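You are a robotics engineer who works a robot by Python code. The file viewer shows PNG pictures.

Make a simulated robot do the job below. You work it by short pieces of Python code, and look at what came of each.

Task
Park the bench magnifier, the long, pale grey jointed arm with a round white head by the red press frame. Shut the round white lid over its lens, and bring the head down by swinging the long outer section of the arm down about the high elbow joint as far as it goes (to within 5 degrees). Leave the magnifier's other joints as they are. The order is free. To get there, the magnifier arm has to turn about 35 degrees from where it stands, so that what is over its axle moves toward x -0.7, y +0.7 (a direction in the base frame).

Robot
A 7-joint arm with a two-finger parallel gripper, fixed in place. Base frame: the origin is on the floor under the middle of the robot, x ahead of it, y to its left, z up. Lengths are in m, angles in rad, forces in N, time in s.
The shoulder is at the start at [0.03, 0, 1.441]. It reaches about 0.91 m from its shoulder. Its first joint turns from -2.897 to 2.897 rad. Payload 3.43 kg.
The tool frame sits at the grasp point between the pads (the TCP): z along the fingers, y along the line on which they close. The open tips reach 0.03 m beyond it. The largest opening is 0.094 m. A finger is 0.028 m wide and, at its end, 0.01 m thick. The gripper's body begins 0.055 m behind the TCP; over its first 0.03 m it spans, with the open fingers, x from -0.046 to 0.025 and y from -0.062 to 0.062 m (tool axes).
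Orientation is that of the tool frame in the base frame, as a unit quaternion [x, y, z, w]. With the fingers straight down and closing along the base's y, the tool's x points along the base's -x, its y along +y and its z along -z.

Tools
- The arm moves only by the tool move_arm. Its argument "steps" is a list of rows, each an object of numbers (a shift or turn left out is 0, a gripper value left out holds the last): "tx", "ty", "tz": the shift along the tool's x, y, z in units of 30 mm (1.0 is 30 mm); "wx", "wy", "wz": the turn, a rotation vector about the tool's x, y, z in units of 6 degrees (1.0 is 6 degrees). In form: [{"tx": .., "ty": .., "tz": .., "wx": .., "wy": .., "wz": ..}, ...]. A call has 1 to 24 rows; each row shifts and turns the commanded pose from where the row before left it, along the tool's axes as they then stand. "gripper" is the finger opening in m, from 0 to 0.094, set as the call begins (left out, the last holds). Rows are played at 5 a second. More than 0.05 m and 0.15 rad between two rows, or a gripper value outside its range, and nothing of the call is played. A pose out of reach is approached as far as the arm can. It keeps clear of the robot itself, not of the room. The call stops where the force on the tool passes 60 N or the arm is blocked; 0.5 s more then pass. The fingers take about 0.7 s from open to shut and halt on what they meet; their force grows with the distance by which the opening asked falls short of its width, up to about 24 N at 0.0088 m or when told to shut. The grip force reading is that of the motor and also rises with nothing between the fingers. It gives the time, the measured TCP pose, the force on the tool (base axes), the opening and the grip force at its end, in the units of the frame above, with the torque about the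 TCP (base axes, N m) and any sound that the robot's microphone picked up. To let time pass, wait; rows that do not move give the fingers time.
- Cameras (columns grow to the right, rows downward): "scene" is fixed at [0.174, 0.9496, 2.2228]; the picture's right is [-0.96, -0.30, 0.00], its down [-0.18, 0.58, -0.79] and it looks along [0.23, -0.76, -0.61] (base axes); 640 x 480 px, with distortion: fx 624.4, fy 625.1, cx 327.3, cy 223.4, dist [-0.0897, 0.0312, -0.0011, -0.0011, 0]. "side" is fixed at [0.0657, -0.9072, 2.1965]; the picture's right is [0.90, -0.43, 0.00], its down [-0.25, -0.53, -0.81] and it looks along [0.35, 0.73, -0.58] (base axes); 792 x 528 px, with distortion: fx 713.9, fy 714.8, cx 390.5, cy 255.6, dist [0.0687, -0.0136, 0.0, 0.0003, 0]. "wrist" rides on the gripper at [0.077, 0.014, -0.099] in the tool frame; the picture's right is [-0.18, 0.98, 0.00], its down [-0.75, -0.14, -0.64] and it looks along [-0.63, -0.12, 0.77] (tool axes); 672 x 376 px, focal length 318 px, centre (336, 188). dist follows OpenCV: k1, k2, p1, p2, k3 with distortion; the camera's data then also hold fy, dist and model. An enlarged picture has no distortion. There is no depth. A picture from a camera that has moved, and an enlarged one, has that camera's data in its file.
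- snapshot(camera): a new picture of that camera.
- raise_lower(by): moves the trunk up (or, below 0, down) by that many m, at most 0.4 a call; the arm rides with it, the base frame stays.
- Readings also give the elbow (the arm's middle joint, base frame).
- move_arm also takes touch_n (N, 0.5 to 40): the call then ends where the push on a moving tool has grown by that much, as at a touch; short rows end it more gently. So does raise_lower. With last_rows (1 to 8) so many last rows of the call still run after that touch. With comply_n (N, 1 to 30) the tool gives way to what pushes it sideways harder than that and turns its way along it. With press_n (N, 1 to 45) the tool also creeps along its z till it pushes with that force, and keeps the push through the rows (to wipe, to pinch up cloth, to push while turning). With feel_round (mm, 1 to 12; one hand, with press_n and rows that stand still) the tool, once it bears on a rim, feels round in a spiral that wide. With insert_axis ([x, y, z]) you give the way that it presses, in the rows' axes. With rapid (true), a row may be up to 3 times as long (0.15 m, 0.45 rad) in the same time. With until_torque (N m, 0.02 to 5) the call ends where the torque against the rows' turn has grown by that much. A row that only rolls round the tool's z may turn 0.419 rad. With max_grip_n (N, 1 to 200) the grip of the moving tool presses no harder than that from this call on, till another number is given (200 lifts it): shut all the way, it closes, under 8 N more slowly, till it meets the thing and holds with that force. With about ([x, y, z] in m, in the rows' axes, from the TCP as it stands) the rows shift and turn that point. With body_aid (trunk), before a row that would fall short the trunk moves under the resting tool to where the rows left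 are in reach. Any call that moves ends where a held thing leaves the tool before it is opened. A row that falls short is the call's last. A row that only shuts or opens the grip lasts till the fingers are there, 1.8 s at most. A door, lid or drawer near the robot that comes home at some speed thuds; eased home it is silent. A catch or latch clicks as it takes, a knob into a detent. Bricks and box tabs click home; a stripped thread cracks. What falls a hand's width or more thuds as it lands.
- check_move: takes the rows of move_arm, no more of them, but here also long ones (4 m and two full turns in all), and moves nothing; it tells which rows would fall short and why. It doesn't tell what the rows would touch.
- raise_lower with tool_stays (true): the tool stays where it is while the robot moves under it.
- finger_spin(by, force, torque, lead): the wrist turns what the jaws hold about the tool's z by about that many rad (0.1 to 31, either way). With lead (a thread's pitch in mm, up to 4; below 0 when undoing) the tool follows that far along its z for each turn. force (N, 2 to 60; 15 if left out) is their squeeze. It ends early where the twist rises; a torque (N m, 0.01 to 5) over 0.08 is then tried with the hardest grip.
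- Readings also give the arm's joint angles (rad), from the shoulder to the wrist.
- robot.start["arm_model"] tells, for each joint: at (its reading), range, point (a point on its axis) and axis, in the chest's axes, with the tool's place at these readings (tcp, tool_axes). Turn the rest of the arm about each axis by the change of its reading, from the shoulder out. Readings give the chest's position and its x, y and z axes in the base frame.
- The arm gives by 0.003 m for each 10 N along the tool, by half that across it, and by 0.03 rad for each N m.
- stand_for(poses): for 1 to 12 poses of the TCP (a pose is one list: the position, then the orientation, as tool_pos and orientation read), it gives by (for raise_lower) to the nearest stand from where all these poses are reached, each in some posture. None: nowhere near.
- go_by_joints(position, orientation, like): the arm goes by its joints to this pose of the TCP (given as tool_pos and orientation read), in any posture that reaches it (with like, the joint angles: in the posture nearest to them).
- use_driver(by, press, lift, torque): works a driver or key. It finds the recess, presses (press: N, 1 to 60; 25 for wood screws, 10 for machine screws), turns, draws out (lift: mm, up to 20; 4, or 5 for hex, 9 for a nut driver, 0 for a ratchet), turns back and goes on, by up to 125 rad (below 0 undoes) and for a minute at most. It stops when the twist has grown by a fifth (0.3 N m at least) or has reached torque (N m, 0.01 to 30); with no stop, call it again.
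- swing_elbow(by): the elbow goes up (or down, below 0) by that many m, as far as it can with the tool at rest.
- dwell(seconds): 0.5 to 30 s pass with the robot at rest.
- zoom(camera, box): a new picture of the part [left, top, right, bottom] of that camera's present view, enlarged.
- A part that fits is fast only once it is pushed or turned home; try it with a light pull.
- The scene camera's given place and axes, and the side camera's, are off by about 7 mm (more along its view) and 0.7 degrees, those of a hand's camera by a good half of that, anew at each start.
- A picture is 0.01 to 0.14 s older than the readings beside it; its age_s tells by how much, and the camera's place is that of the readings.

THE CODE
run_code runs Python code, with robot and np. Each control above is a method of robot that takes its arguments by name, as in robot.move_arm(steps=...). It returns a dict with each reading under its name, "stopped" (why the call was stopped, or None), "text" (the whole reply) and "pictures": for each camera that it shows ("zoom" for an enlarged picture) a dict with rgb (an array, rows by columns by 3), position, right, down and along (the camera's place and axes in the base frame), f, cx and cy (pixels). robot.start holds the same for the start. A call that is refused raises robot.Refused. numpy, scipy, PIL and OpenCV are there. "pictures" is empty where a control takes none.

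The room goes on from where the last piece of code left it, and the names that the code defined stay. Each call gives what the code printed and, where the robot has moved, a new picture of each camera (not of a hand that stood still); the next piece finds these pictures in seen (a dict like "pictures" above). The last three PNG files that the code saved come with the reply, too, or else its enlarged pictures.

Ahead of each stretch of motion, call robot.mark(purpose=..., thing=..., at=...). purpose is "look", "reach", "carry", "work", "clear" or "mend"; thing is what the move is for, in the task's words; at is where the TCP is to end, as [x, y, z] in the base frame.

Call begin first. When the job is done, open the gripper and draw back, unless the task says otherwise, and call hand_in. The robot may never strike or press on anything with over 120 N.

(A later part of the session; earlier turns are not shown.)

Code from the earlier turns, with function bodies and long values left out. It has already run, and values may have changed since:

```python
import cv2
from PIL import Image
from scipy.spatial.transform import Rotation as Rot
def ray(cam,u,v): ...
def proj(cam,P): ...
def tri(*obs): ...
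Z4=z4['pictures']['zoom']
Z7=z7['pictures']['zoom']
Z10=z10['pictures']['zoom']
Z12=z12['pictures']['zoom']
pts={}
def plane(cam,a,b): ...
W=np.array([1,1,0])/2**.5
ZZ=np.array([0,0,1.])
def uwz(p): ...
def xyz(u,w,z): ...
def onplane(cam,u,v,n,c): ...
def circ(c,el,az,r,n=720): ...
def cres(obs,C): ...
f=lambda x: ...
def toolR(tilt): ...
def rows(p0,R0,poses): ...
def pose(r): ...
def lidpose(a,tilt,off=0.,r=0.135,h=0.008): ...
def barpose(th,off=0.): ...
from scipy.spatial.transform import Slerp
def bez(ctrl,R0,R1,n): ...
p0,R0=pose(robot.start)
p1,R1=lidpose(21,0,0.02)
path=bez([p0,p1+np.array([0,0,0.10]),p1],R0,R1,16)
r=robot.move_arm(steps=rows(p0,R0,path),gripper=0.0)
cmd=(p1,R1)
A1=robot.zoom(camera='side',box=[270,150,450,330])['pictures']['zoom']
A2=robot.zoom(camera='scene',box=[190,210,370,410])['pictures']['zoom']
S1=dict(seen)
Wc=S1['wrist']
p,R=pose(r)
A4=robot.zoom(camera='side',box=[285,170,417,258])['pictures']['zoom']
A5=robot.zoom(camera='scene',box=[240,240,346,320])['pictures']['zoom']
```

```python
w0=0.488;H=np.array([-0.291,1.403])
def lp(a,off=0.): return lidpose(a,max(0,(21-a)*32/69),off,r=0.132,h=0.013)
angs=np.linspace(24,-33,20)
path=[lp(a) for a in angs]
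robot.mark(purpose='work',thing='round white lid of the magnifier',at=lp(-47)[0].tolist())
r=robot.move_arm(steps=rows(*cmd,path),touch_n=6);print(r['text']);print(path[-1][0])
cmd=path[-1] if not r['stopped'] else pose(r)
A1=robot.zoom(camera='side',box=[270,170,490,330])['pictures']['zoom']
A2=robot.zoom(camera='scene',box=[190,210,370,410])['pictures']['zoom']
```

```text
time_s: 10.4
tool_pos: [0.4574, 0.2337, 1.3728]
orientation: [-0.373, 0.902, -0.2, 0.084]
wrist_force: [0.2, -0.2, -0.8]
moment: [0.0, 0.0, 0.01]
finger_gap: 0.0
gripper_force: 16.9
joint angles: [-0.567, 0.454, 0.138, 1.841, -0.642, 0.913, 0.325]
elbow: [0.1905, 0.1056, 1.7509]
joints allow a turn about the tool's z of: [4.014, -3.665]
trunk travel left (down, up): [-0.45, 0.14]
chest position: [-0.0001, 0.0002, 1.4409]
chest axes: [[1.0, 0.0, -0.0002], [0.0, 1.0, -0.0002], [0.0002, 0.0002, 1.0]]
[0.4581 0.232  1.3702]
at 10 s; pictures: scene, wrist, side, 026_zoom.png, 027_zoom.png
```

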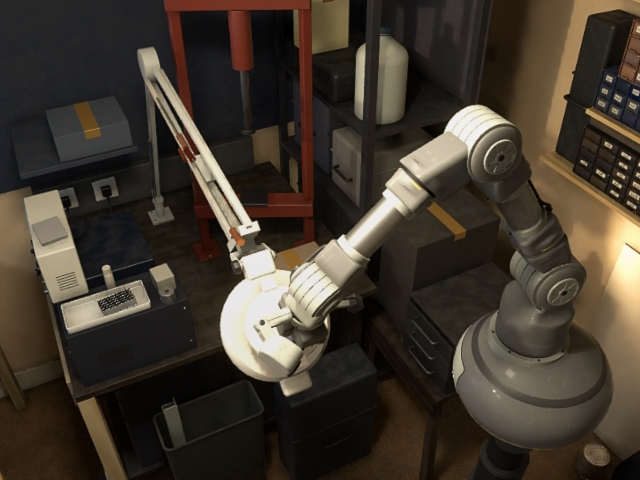

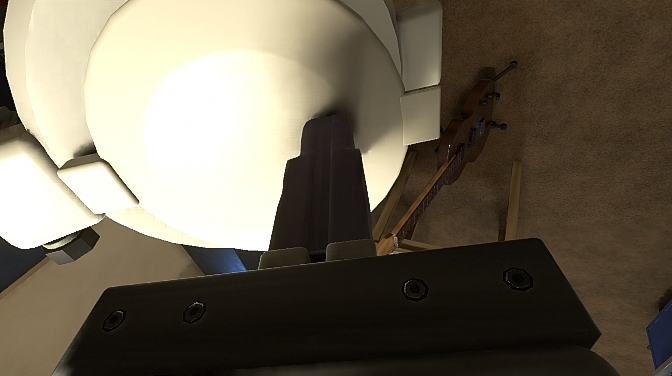

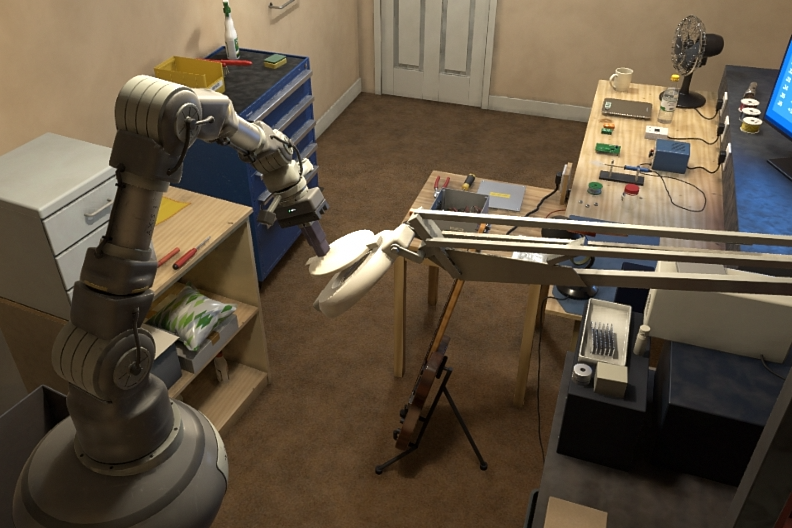

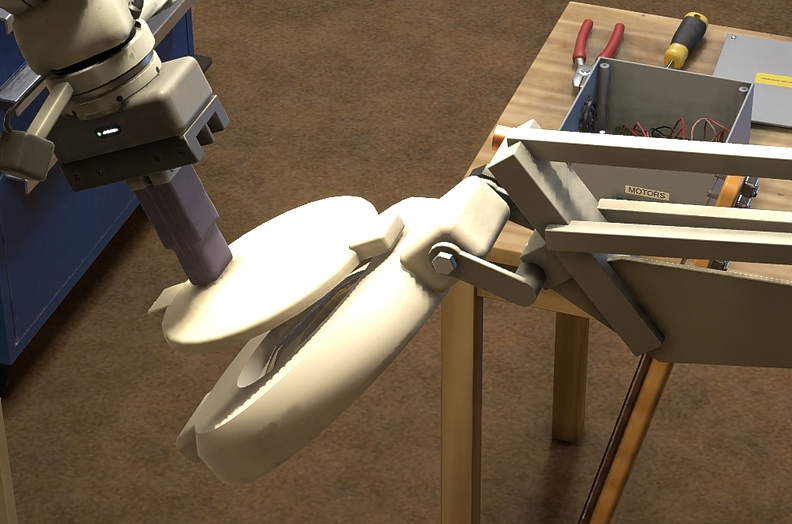

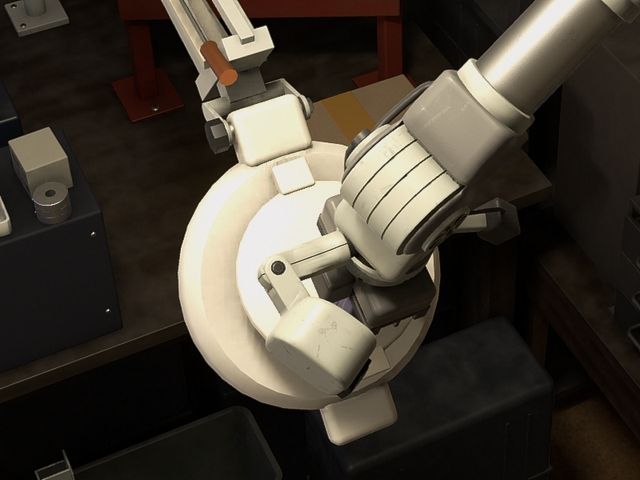

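```python
wN=uwz(onplane(Z10,54,105,ZZ,1.4785))[1]
t0=uwz(onplane(Z10,54,105,W,wN));t1=uwz(onplane(A1,149,313,W,wN));print(t0,t1)
Hs=np.array([-0.289,1.408])
for t in (t0,t1):
    d=t[[0,2]]-Hs;print(np.linalg.norm(d),np.degrees(np.arctan2(d[1],d[0])))
print(uwz(tri((seen['wrist'],440,86),(A1,149,313))[0]),uwz(tri((Wc,444,90),(Z10,54,105))[0]))
```

```text
[-0.1177  0.4683  1.4785] [-0.1288  0.4683  1.3172]
0.18524660437982096 22.36922828174172
0.18415169070482643 -29.540369693925662
[-0.1278  0.4745  1.3144] [-0.1174  0.475   1.4748]
at 10 s; pictures: none, as the robot has not moved
```

```python
angs=list(np.linspace(-35.2,-45,6))+list(np.linspace(-45.6,-55,17))
path=[lp(a) for a in angs]
robot.mark(purpose='work',thing='round white lid of the magnifier',at=lp(-50)[0].tolist())
r=robot.move_arm(steps=rows(*cmd,path),touch_n=3);print(r['text']);print(path[-1][0])
p,R=pose(r);i=np.argmin([np.linalg.norm(p-q[0]) for q in path]);print(angs[i],p-path[i][0])
cmd=path[-1] if not r['stopped'] else pose(r)
A1=robot.zoom(camera='side',box=[270,170,490,330])['pictures']['zoom']
A2=robot.zoom(camera='scene',box=[190,210,370,410])['pictures']['zoom']
A3=robot.zoom(camera='side',box=[295,225,427,325])['pictures']['zoom']
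```

```text
time_s: 15.1
tool_pos: [0.4716, 0.2201, 1.3347]
orientation: [-0.366, 0.884, -0.269, 0.111]
wrist_force: [-0.9, 1.9, -0.6]
moment: [0.03, 0.02, 0.0]
finger_gap: 0.0
gripper_force: 17.3
joint angles: [-0.663, 0.545, 0.038, 1.878, -0.848, 0.866, 0.524]
elbow: [0.2056, 0.1374, 1.7351]
joints allow a turn about the tool's z of: [4.014, -3.665]
trunk travel left (down, up): [-0.45, 0.14]
chest position: [-0.0004, 0.0004, 1.4409]
chest axes: [[1.0, -0.0001, 0.0], [0.0001, 1.0, -0.0004], [0.0, 0.0004, 1.0]]
stopped in row 21: the force on the tool changed by as much as was asked; the commanded pose now lies on the row's line, as far along as the tool got
[0.4758 0.2144 1.3286]
-50.8875 [-0.0001  0.0016 -0.0009]
at 15 s; pictures: scene, wrist, side, 030_zoom.png, 031_zoom.png, 032_zoom.png
```

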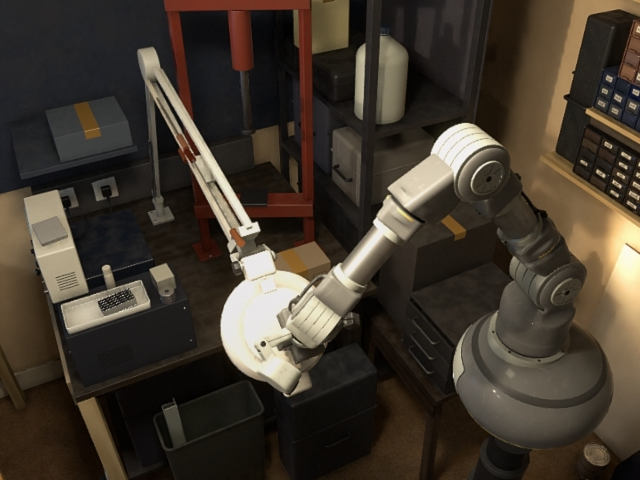

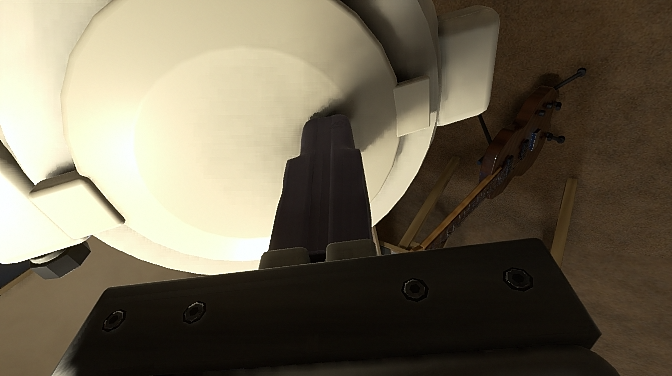

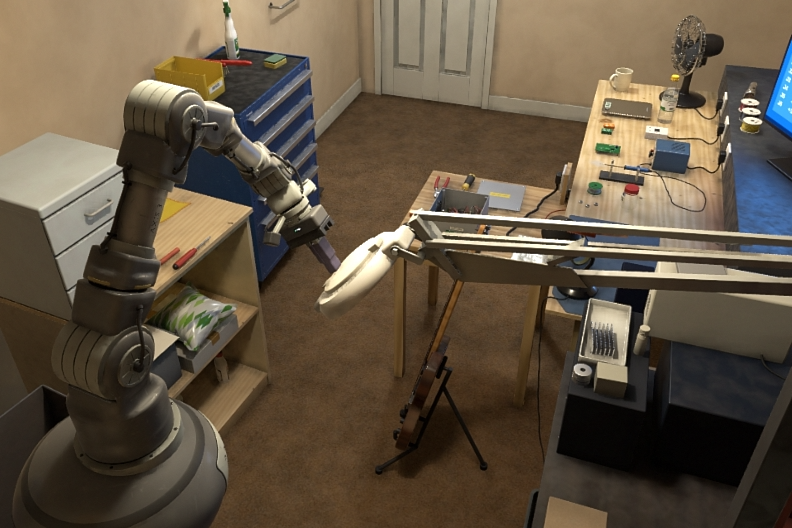

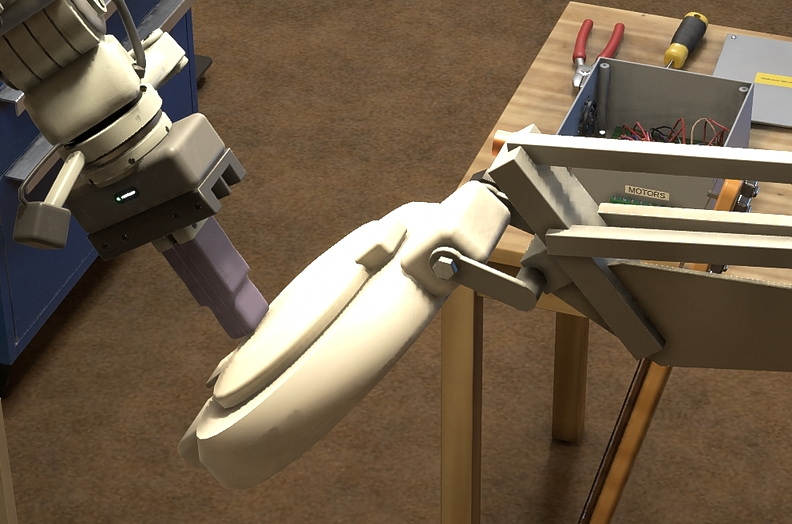

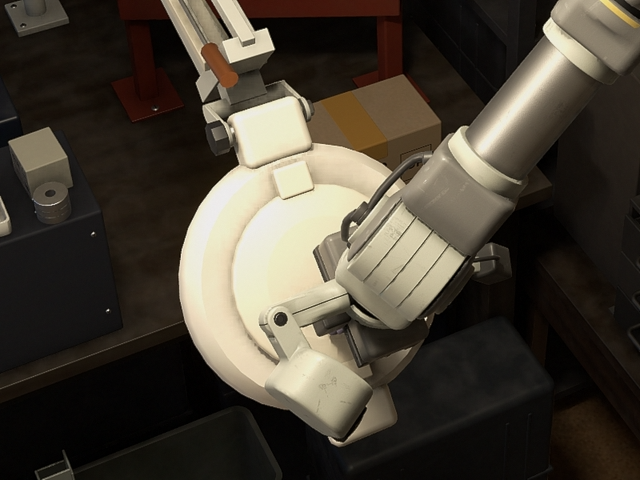

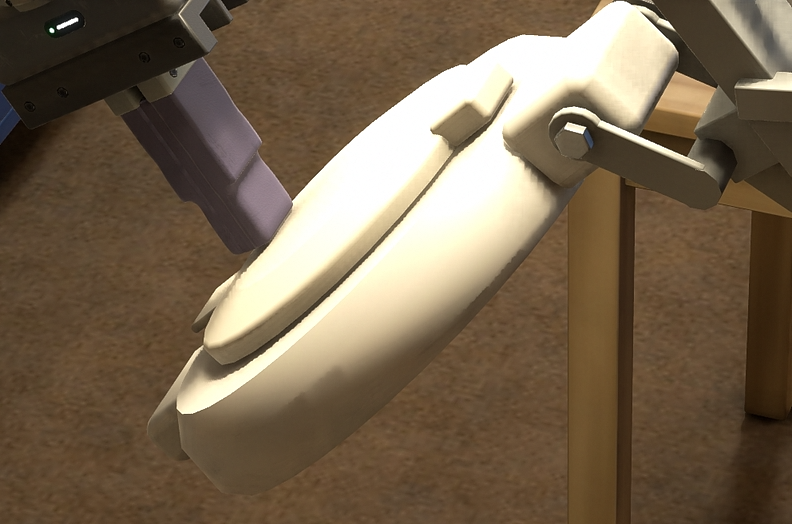

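```python
B0=np.array([-0.405,1.4915]);E=np.array([-1.04,1.556])
p0,R0=cmd;p1,R1=barpose(0.25,0.018)
path=bez([p0,xyz(-0.135,w0,1.42),xyz(-0.33,w0,1.64),p1],R0,R1,16)
prof=np.array([[-0.195,1.31],[-0.225,1.345],[-0.275,1.395],[-0.29,1.41],[-0.31,1.42],[-0.335,1.45],[-0.346,1.472],[-0.355,1.475],[-0.37,1.49],[-0.40,1.49]])
for p,R in path:
    t=uwz(p+0.03*R[:,2])[[0,2]];print(t,round(np.min(np.linalg.norm(prof-t,axis=1)),3))
robot.mark(purpose='reach',thing='long outer section of the magnifier arm',at=p1.tolist())
r=robot.move_arm(steps=rows(p0,R0,path));print(r['text']);print(p1,Rot.from_matrix(R1).as_quat())
cmd=(p1,R1)
A1=robot.zoom(camera='side',box=[360,160,492,260])['pictures']['zoom']
A2=robot.zoom(camera='scene',box=[190,210,370,410])['pictures']['zoom']
A3=robot.zoom(camera='side',box=[295,225,427,325])['pictures']['zoom']
```

```text
[-0.1931  1.3126] 0.003
[-0.1898  1.3212] 0.012
[-0.1874  1.3358] 0.027
[-0.1887  1.3568] 0.038
[-0.1958  1.3835] 0.048
[-0.21    1.4145] 0.068
[-0.2309  1.4472] 0.068
[-0.2571  1.4783] 0.076
[-0.2862  1.5045] 0.068
[-0.3154  1.5232] 0.06
[-0.3423  1.5328] 0.051
[-0.3649  1.5336] 0.044
[-0.3821  1.5276] 0.039
[-0.3939  1.5183] 0.029
[-0.4007  1.51  ] 0.02
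[-0.4029  1.5066] 0.017
time_s: 18.6
tool_pos: [0.6277, 0.0631, 1.539]
orientation: [-0.384, 0.921, -0.064, 0.027]
wrist_force: [-0.1, -0.5, 0.1]
moment: [-0.02, 0.03, 0.0]
finger_gap: 0.0
gripper_force: 17.0
joint angles: [-0.073, 0.637, 0.141, 0.958, -0.201, 1.471, -0.595]
elbow: [0.2744, 0.0267, 1.7107]
joints allow a turn about the tool's z of: [3.84, -2.618]
trunk travel left (down, up): [-0.45, 0.14]
chest position: [0.0001, -0.0001, 1.4409]
chest axes: [[1.0, 0.0, -0.0004], [0.0, 1.0, 0.0], [0.0004, 0.0, 1.0]]
[0.6271 0.063  1.5363] [-0.3818  0.9218 -0.0616  0.0255]
at 19 s; pictures: scene, wrist, side, 035_zoom.png, 036_zoom.png, 037_zoom.png
```

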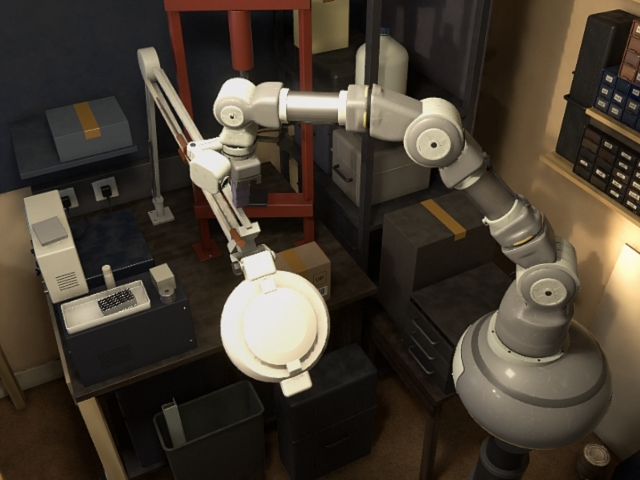

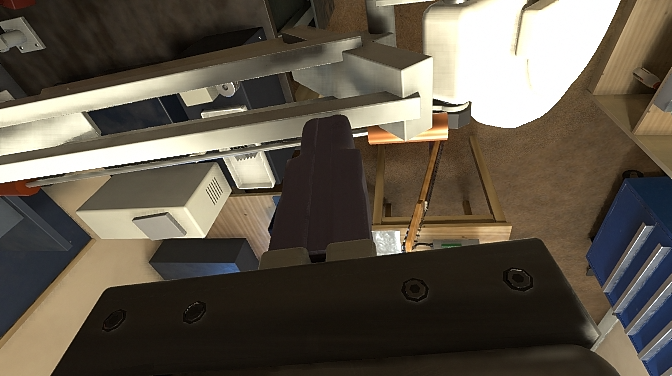

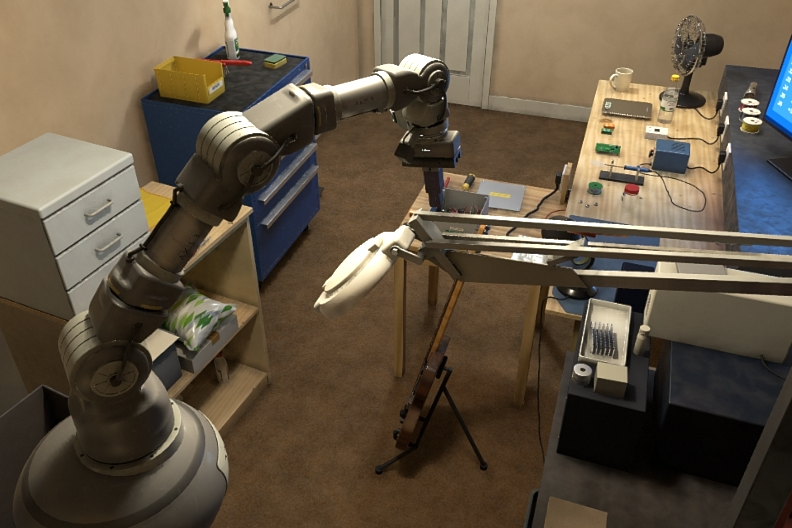

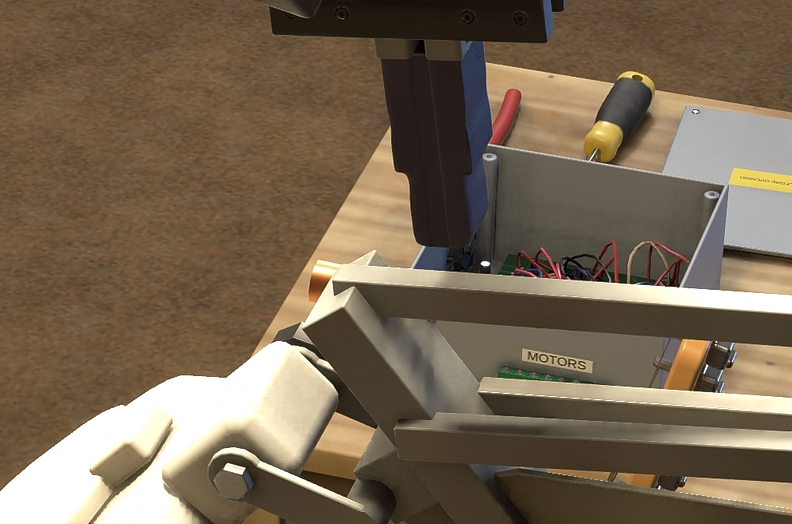

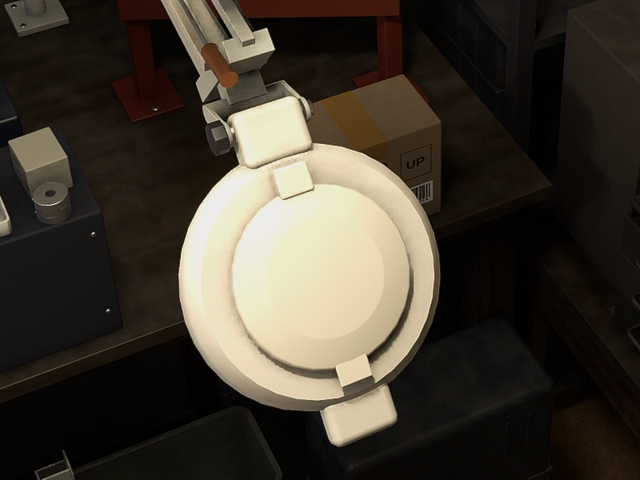

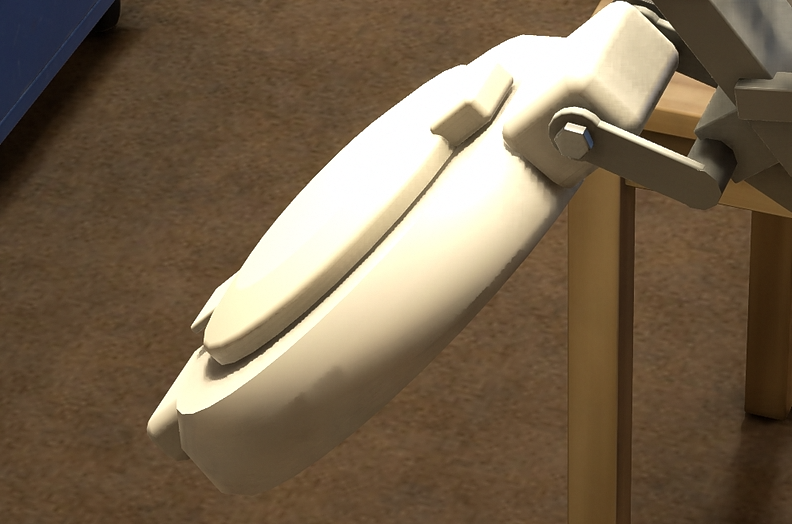

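```python
S2=dict(seen);Wc=S2['wrist'];p,R=pose(r)
print('tip',uwz(p+0.03*R[:,2]))
print('bar end near: wrist+scene',uwz(tri((Wc,419,97),(A2,255,39))[0]),' side+scene',uwz(tri((A1,334,277),(A2,255,39))[0]))
print('bar end far: wrist+scene',uwz(tri((Wc,419,118),(A2,243,42))[0]))
print('bracket NF',uwz(tri((Wc,432,56),(A2,275,50))[0]),'FF',uwz(tri((Wc,432,127),(A2,229,63))[0]))
B1=robot.zoom(camera='scene',box=[190,160,296,260])['pictures']['zoom']
im=B1['rgb'].copy()
for dz,c in ((0.03,(255,0,0)),(0.051,(0,255,0))):
    q=np.array([proj(B1,p+R@np.array([x,y,dz]))[0] for x,y in ((.014,.01),(.014,-.01),(-.014,-.01),(-.014,.01))]);cv2.polylines(im,[q.round().astype(np.int32)],True,c,1)
Image.fromarray(im).save('ov1.png')
im=Wc['rgb'].copy()
for dz,c in ((0.03,(255,0,0)),(0.051,(0,255,0))):
    q=np.array([proj(Wc,p+R@np.array([x,y,dz]))[0] for x,y in ((.014,.01),(.014,-.01),(-.014,-.01),(-.014,.01))]);cv2.polylines(im,[q.round().astype(np.int32)],True,c,1)
Image.fromarray(im).save('ov2.png')
```

```text
tip [-0.4034  0.4885  1.5093]
bar end near: wrist+scene [-0.3621  0.4808  1.4874]  side+scene [-0.3595  0.4791  1.4874]
bar end far: wrist+scene [-0.3621  0.4914  1.4884]
bracket NF [-0.3555  0.4667  1.475 ] FF [-0.3554  0.5059  1.4761]
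at 19 s; pictures: ov1.png, ov2.png
```

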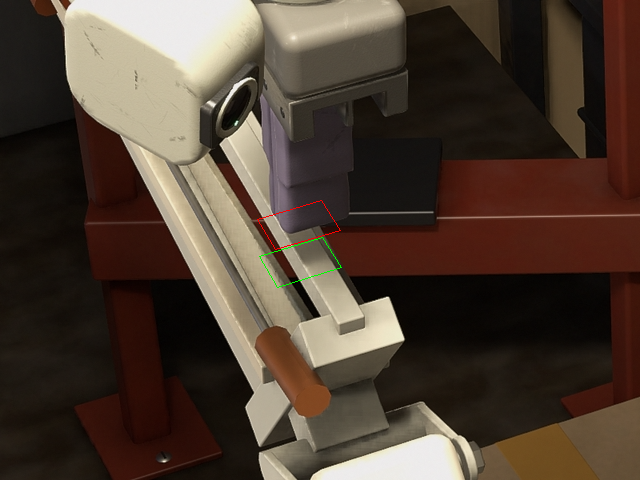

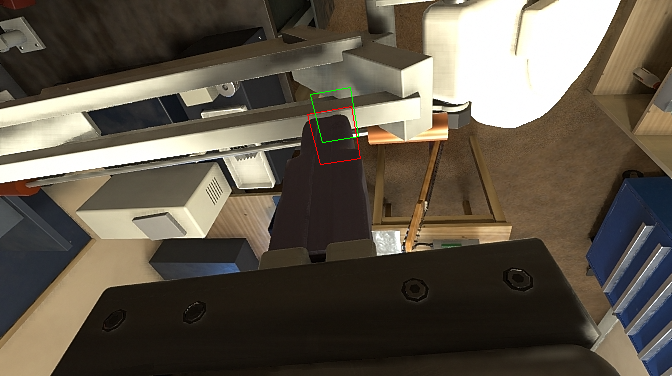

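```python
st=np.array([0.35,0.45,0.4,0.35,0.35,0.45,0.6,0.75]+[0.95]*13+[0.8,0.6,0.35])
ths=-1.35+np.cumsum(st)
path=[barpose(t) if t>0.25 else barpose(0.25,np.radians(0.25-t)*0.638) for t in ths]
robot.mark(purpose='work',thing='long outer section of the magnifier arm',at=barpose(35)[0].tolist())
r=robot.move_arm(steps=rows(*cmd,path));print(r['text']);print(ths[-1],path[-1][0])
cmd=path[-1] if not r['stopped'] else pose(r)
C1=robot.zoom(camera='side',box=[330,220,560,400])['pictures']['zoom']
C2=robot.zoom(camera='scene',box=[180,250,360,470])['pictures']['zoom']
C3=robot.zoom(camera='scene',box=[115,35,215,125])['pictures']['zoom']
```

```text
time_s: 23.9
tool_pos: [0.6551, 0.0361, 1.3447]
orientation: [-0.375, 0.903, -0.194, 0.08]
wrist_force: [-2.1, 2.9, 2.3]
moment: [0.07, 0.15, -0.04]
finger_gap: 0.0
gripper_force: 17.4
joint angles: [-0.183, 0.737, -0.028, 1.417, -0.461, 0.787, -0.326]
elbow: [0.2983, 0.0483, 1.6863]
joints allow a turn about the tool's z of: [4.189, -2.967]
trunk travel left (down, up): [-0.45, 0.14]
chest position: [-0.0002, 0.0004, 1.4412]
chest axes: [[1.0, 0.0, 0.0003], [0.0, 1.0, -0.0005], [-0.0003, 0.0005, 1.0]]
16.45 [0.6542 0.036  1.3418]
at 24 s; pictures: scene, wrist, side, 041_zoom.png, 042_zoom.png, 043_zoom.png
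```

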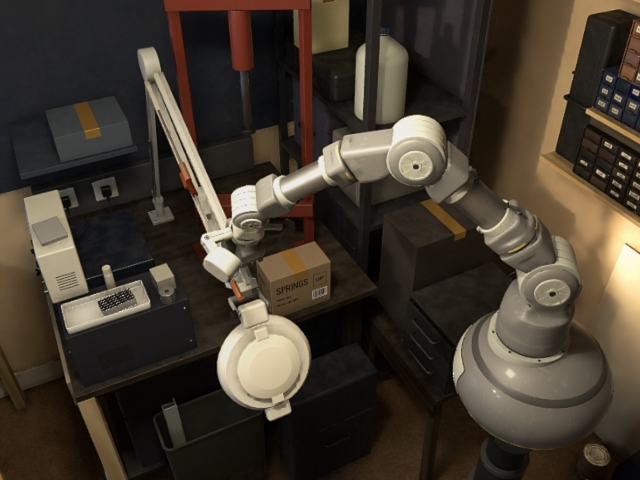

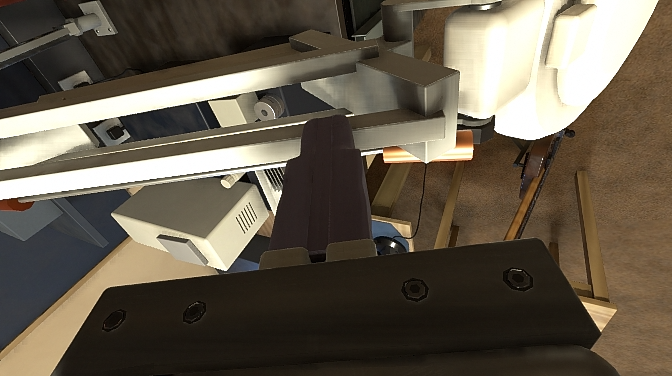

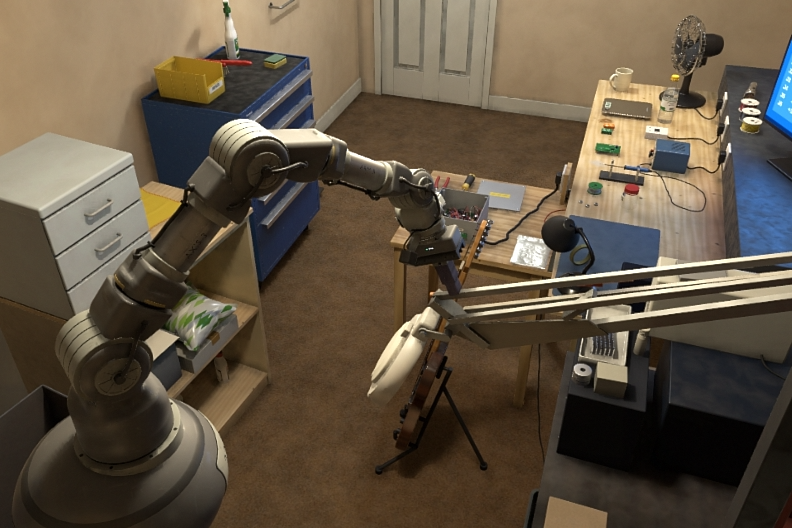

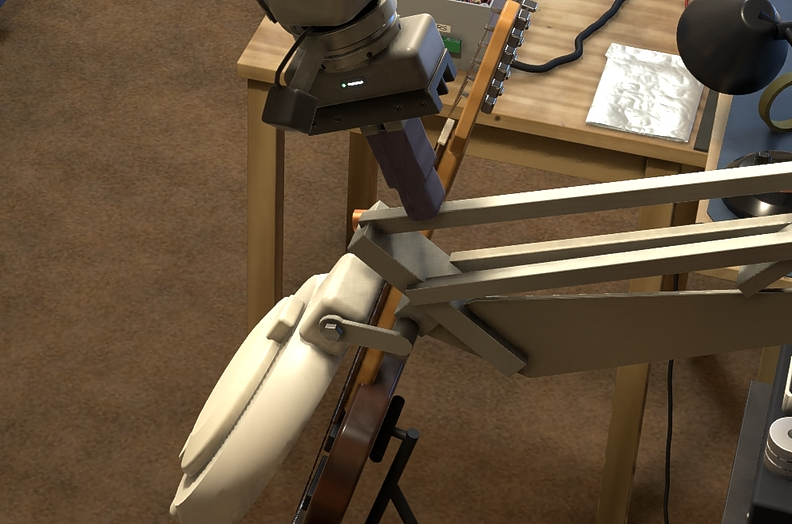

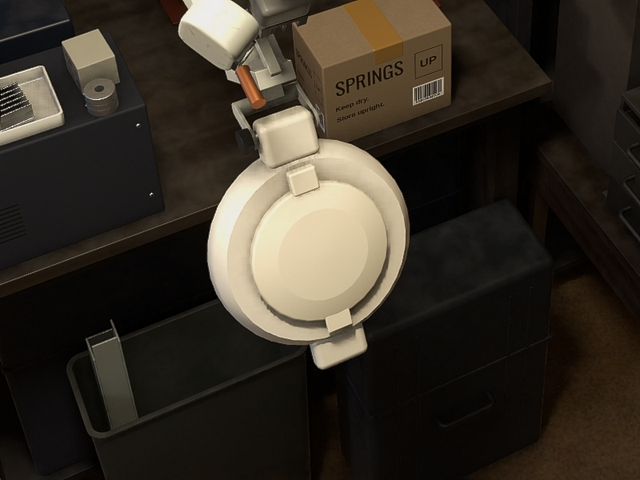

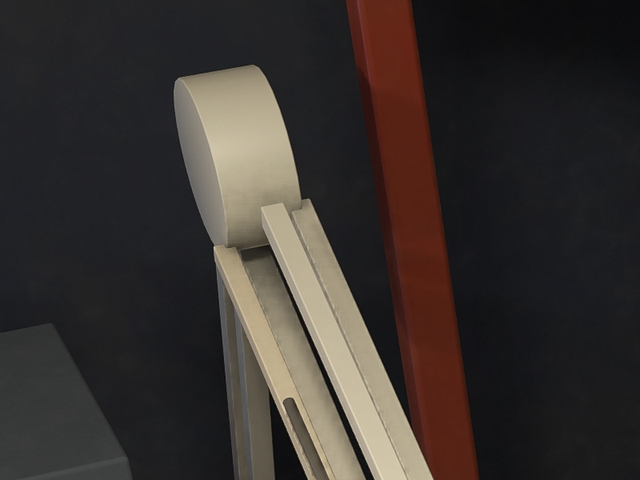

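```python
def pl(cam,u,v,w): return uwz(onplane(cam,u,v,W,w))[[0,2]]
def barang(cam,a,b,w=0.4794):
    d=pl(cam,*a,w)-pl(cam,*b,w);return np.degrees(np.arctan2(d[1],d[0]))
print(barang(Z4,(48,186),(790,238)),barang(C1,(361,221),(790,173)))
def rigid(P,Q):
    P=np.array(P);Q=np.array(Q);a=P-P.mean(0);b=Q-Q.mean(0)
    t=np.arctan2((a[:,0]*b[:,1]-a[:,1]*b[:,0]).sum(),(a*b).sum());return np.degrees(t)
P0=[pl(Z7,333,112,.4794),pl(Z7,229,316,.4426),pl(Z7,541,464,.466)]
P1=[pl(C1,361,221,.4794),pl(C1,331,331,.4426),pl(C1,508,376,.466)]
print(P0,P1,rigid(P0,P1))
Es=np.array([-1.038,1.561])
for a,b in zip(P0,P1):
    a=a-Es;b=b-Es;print(np.linalg.norm(a),np.linalg.norm(b),np.degrees(np.arctan2(b[1],b[0])-np.arctan2(a[1],a[0])))
p,R=pose(r);print('F tool',R.T@np.array(r['wrist_force']))
be=onplane(seen['wrist'],444,118,R[:,2],R[:,2]@p+0.03);bf=onplane(seen['wrist'],444,138,R[:,2],R[:,2]@p+0.03);print(R.T@(be-p),R.T@(bf-p))
print(robot.check_move(steps=rows(*cmd,[barpose(t) for t in np.linspace(18,40,12)]))['text'])
```

```text
-7.335470789267744 -22.093198997394545
[array([-0.3589,  1.4905]), array([-0.3329,  1.4206]), array([-0.4452,  1.3652])] [array([-0.402 ,  1.3013]), array([-0.3939,  1.2298]), array([-0.5151,  1.2044])] -14.590983209802863
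0.6827378593788996 0.6870060348260765 -16.280847090714076
0.7189195961336178 0.7242607472605781 -15.949183747043444
0.6243135863125509 0.6329661804894167 -16.009216067765447
F tool [-0.569   2.2793 -3.5484]
[0.0009 0.0507 0.03  ] [-0.0097  0.051   0.03  ]
every row is in reach
at 24 s; pictures: scene, wrist, side
```

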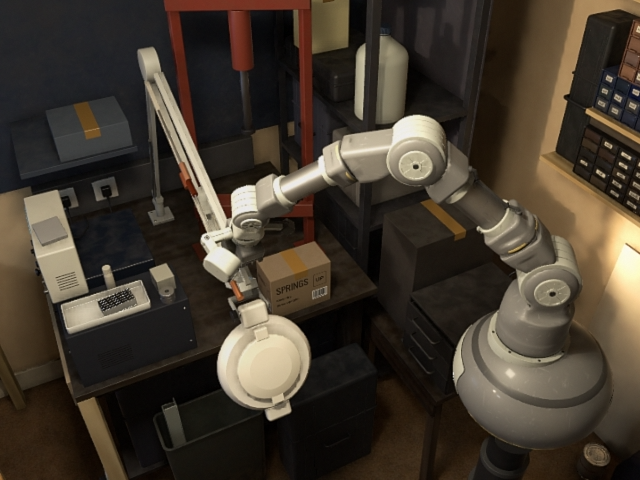

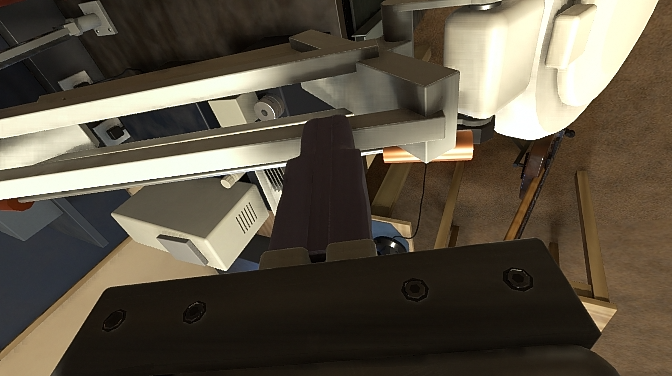

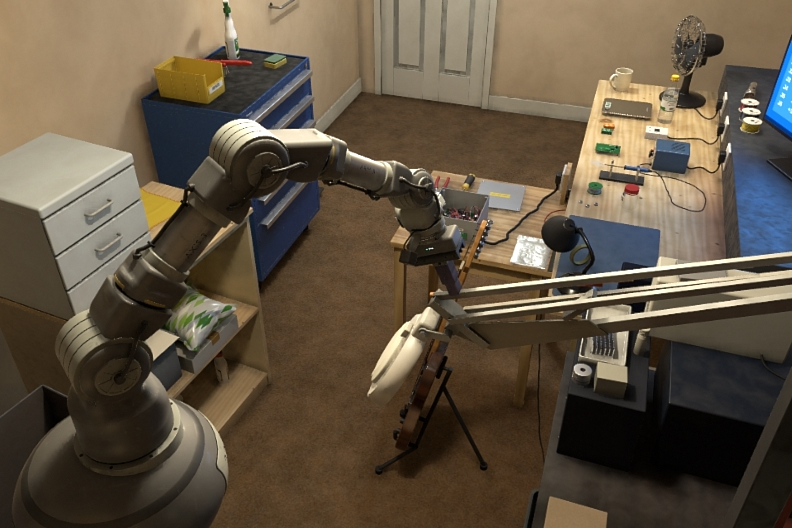

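```python
E2=np.array([-1.108,1.557]);TH1=14.8
c1=uwz(cmd[0]+0.03*cmd[1][:,2])[[0,2]]
def bar2(th,off=0.):
    T=np.radians(th-TH1);M=np.array([[np.cos(T),np.sin(T)],[-np.sin(T),np.cos(T)]])
    c=E2+M@(c1-E2);tilt=7.4+th+(16.45-TH1)*max(0,1-(th-TH1)/10);R=toolR(tilt)
    return xyz(c[0],w0,c[1])-(0.03+off)*R[:,2],R
chk=robot.check_move(steps=rows(*cmd,[bar2(t) for t in np.linspace(17,40,12)]))['text'];print(chk)
if 'every row is in reach' in chk:
    st=np.array([0.35,0.6,0.8]+[0.9]*14+[0.75,0.55,0.35]);ths=TH1+np.cumsum(st)
    path=[bar2(t) for t in ths]
    robot.mark(purpose='work',thing='long outer section of the magnifier arm',at=bar2(35)[0].tolist())
    r=robot.move_arm(steps=rows(*cmd,path));print(r['text']);print(ths[-1],path[-1][0])
    cmd=path[-1] if not r['stopped'] else pose(r)
    p,R=pose(r);print('F tool',R.T@np.array(r['wrist_force']))
    D1=robot.zoom(camera='side',box=[400,270,700,490])['pictures']['zoom']
    D2=robot.zoom(camera='scene',box=[160,250,340,470])['pictures']['zoom']
    D3=robot.zoom(camera='scene',box=[115,35,215,125])['pictures']['zoom']
```

```text
every row is in reach
time_s: 28.5
tool_pos: [0.7165, -0.0255, 1.1691]
orientation: [-0.362, 0.872, -0.305, 0.125]
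wrist_force: [-4.4, 3.3, 2.6]
moment: [0.06, 0.06, 0.03]
finger_gap: 0.0
gripper_force: 16.9
joint angles: [-0.297, 1.183, -0.333, 1.255, -0.649, 0.421, -0.003]
elbow: [0.3672, 0.0946, 1.5468]
joints allow a turn about the tool's z of: [4.189, -3.316]
trunk travel left (down, up): [-0.45, 0.14]
chest position: [-0.0004, 0.0005, 1.4412]
chest axes: [[1.0, 0.0001, 0.0005], [-0.0001, 1.0, -0.0005], [-0.0005, 0.0005, 1.0]]
30.800000000000004 [ 0.715  -0.0248  1.1657]
F tool [ 0.7819  2.6452 -5.4223]
at 29 s; pictures: scene, wrist, side, 049_zoom.png, 050_zoom.png, 051_zoom.png
```

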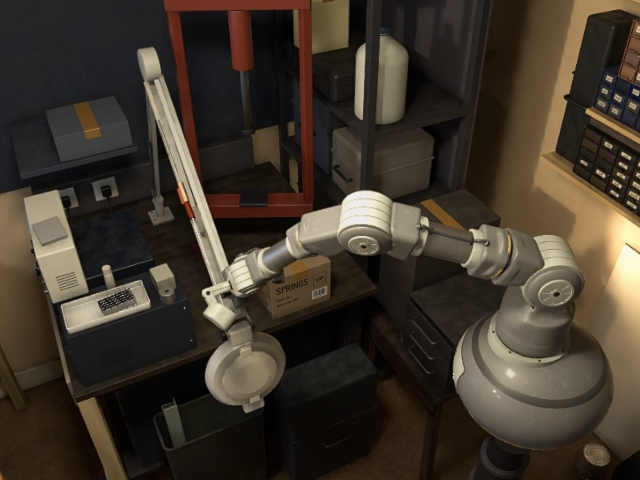

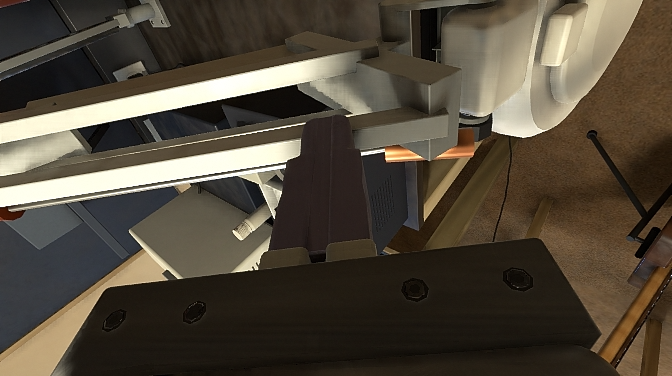

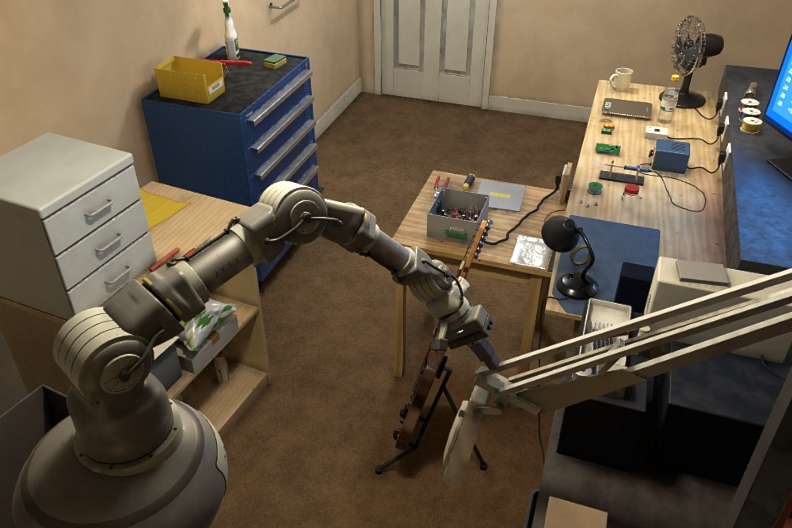

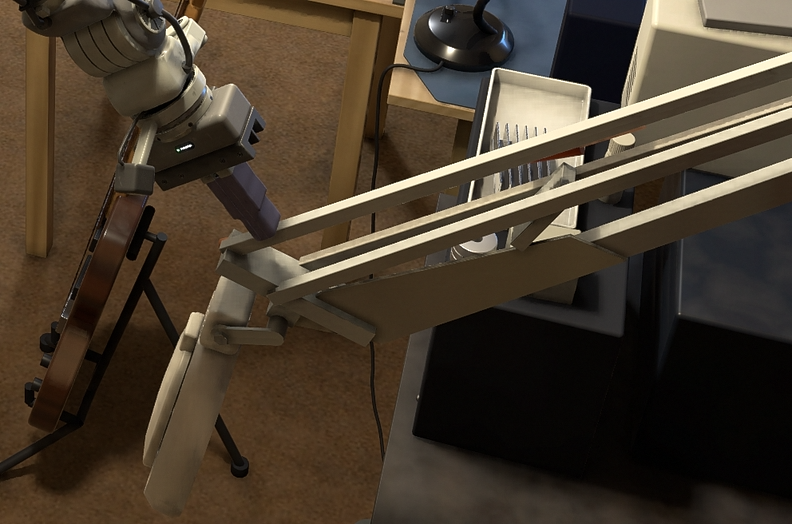

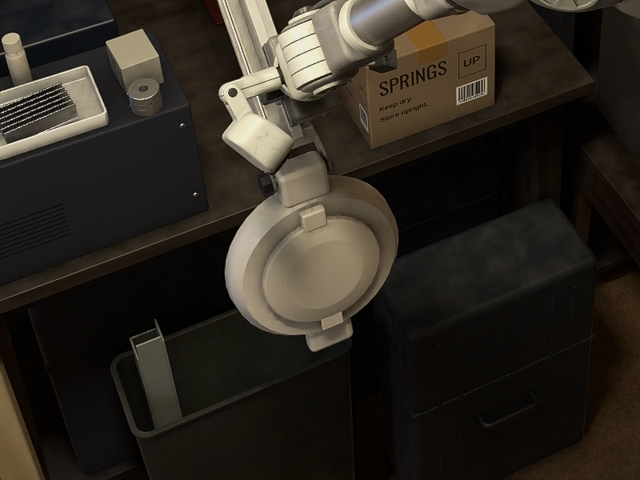

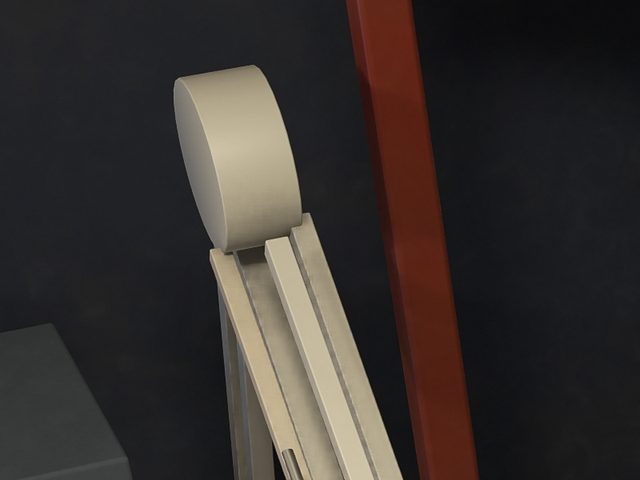

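```python
print('bar angle',barang(D1,(226,248),(790,61)))
ths=30.8+0.25*np.arange(1,25)
path=[bar2(t) for t in ths]
robot.mark(purpose='work',thing='long outer section of the magnifier arm',at=bar2(35.5)[0].tolist())
r=robot.move_arm(steps=rows(*cmd,path),touch_n=6);print(r['text'])
p,R=pose(r);i=np.argmin([np.linalg.norm(p-q[0]) for q in path]);print(ths[i],p-path[i][0],'F tool',R.T@np.array(r['wrist_force']))
cmd=path[-1] if not r['stopped'] else pose(r)
F1=robot.zoom(camera='side',box=[430,300,730,520])['pictures']['zoom']
F2=robot.zoom(camera='scene',box=[160,250,340,470])['pictures']['zoom']
F3=robot.zoom(camera='scene',box=[115,35,215,125])['pictures']['zoom']
```

```text
bar angle -38.96796670444502
time_s: 32.1
tool_pos: [0.7321, -0.0389, 1.1386]
orientation: [-0.359, 0.862, -0.33, 0.14]
wrist_force: [-3.2, 4.2, 2.8]
moment: [0.08, 0.03, -0.03]
finger_gap: 0.0
gripper_force: 17.2
joint angles: [-0.309, 1.299, -0.407, 1.166, -0.663, 0.375, 0.07]
elbow: [0.3783, 0.0947, 1.5054]
joints allow a turn about the tool's z of: [4.014, -3.316]
trunk travel left (down, up): [-0.45, 0.14]
chest position: [-0.0004, 0.0007, 1.4411]
chest axes: [[1.0, -0.0002, 0.0006], [0.0002, 1.0, -0.0007], [-0.0006, 0.0007, 1.0]]
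stopped in row 16: the force on the tool changed by as much as was asked; the commanded pose now lies on the row's line, as far along as the tool got
33.55 [ 0.0034 -0.0003  0.0005] F tool [-0.7485  2.014  -5.5771]
at 32 s; pictures: scene, wrist, side, 054_zoom.png, 055_zoom.png, 056_zoom.png
```

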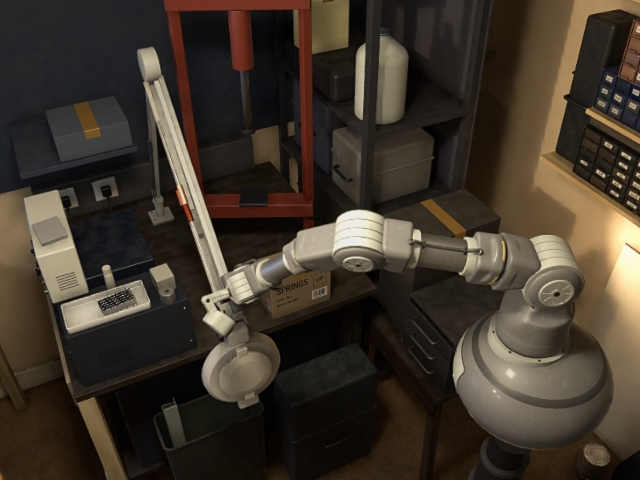

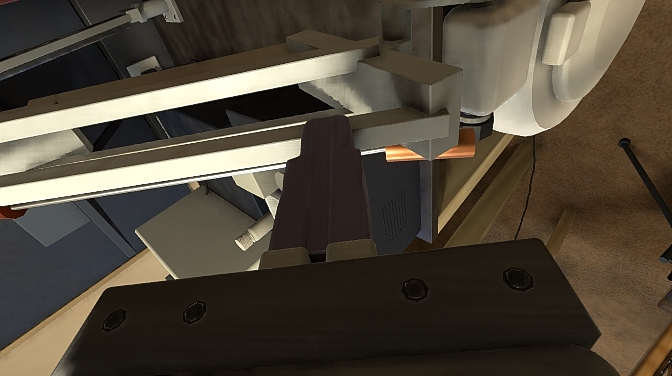

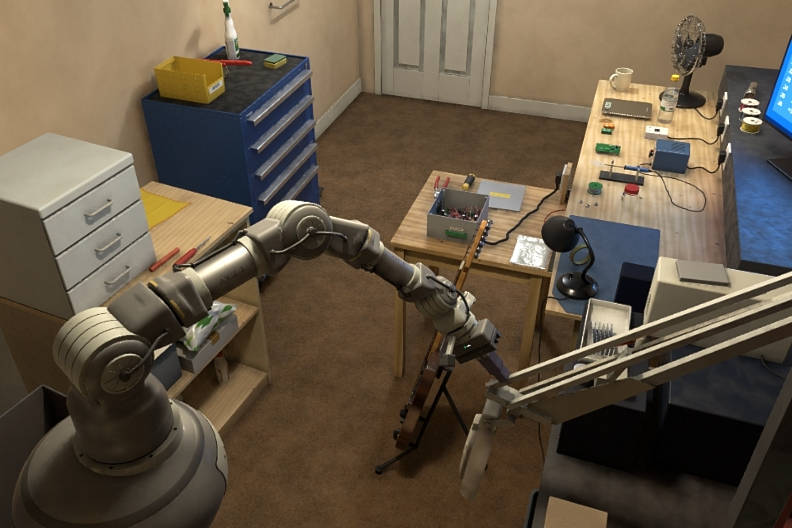

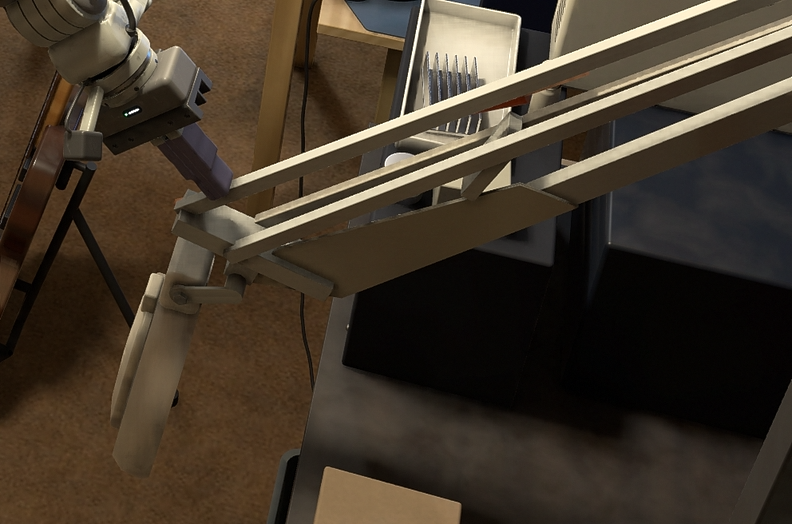

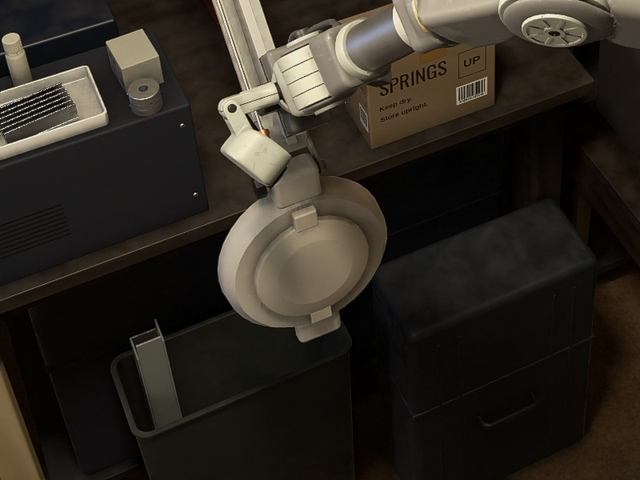

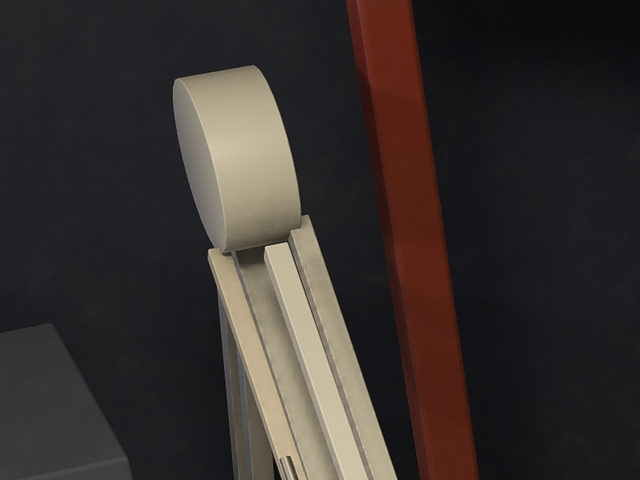

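```python
a=barang(F1,(181,209),(735,0));print('bar angle',a,'turned',-7.335-a)
P2=[pl(F1,181,209,.4794),pl(F1,177,296,.4426),pl(F1,326,298,.466)];print(P2,rigid(P0,P2))
for a,b in zip(P0,P2):
    a=a-(E2+[.002,.005]);b=b-(E2+[.002,.005]);print(np.linalg.norm(a),np.linalg.norm(b),np.degrees(np.arctan2(b[1],b[0])-np.arctan2(a[1],a[0])))
print('bench edge',uwz(onplane(F1,300,450,ZZ,0.85)),uwz(onplane(F1,335,300,ZZ,0.85)))
print('head bottom',pl(F1,147,476,0.44))
G1=robot.zoom(camera='scene',box=[130,130,290,330])['pictures']['zoom']
G2=robot.zoom(camera='side',box=[420,390,560,510])['pictures']['zoom']
```

```text
bar angle -42.14875870004926 turned 34.813758700049256
[array([-0.5311,  1.0897]), array([-0.5416,  1.02  ]), array([-0.6671,  1.0394])] -34.38510944232272
0.7505014710761934 0.7439947592047457 -33.93304631544754
0.7859022482554503 0.7825186119169011 -33.478152035408336
0.6894961420478279 0.6824281288046458 -33.3837546304428
bench edge [-0.6701  0.4491  0.85  ] [-0.6727  0.6401  0.85  ]
head bottom [-0.5331  0.7597]
at 32 s; pictures: 058_zoom.png, 059_zoom.png
```

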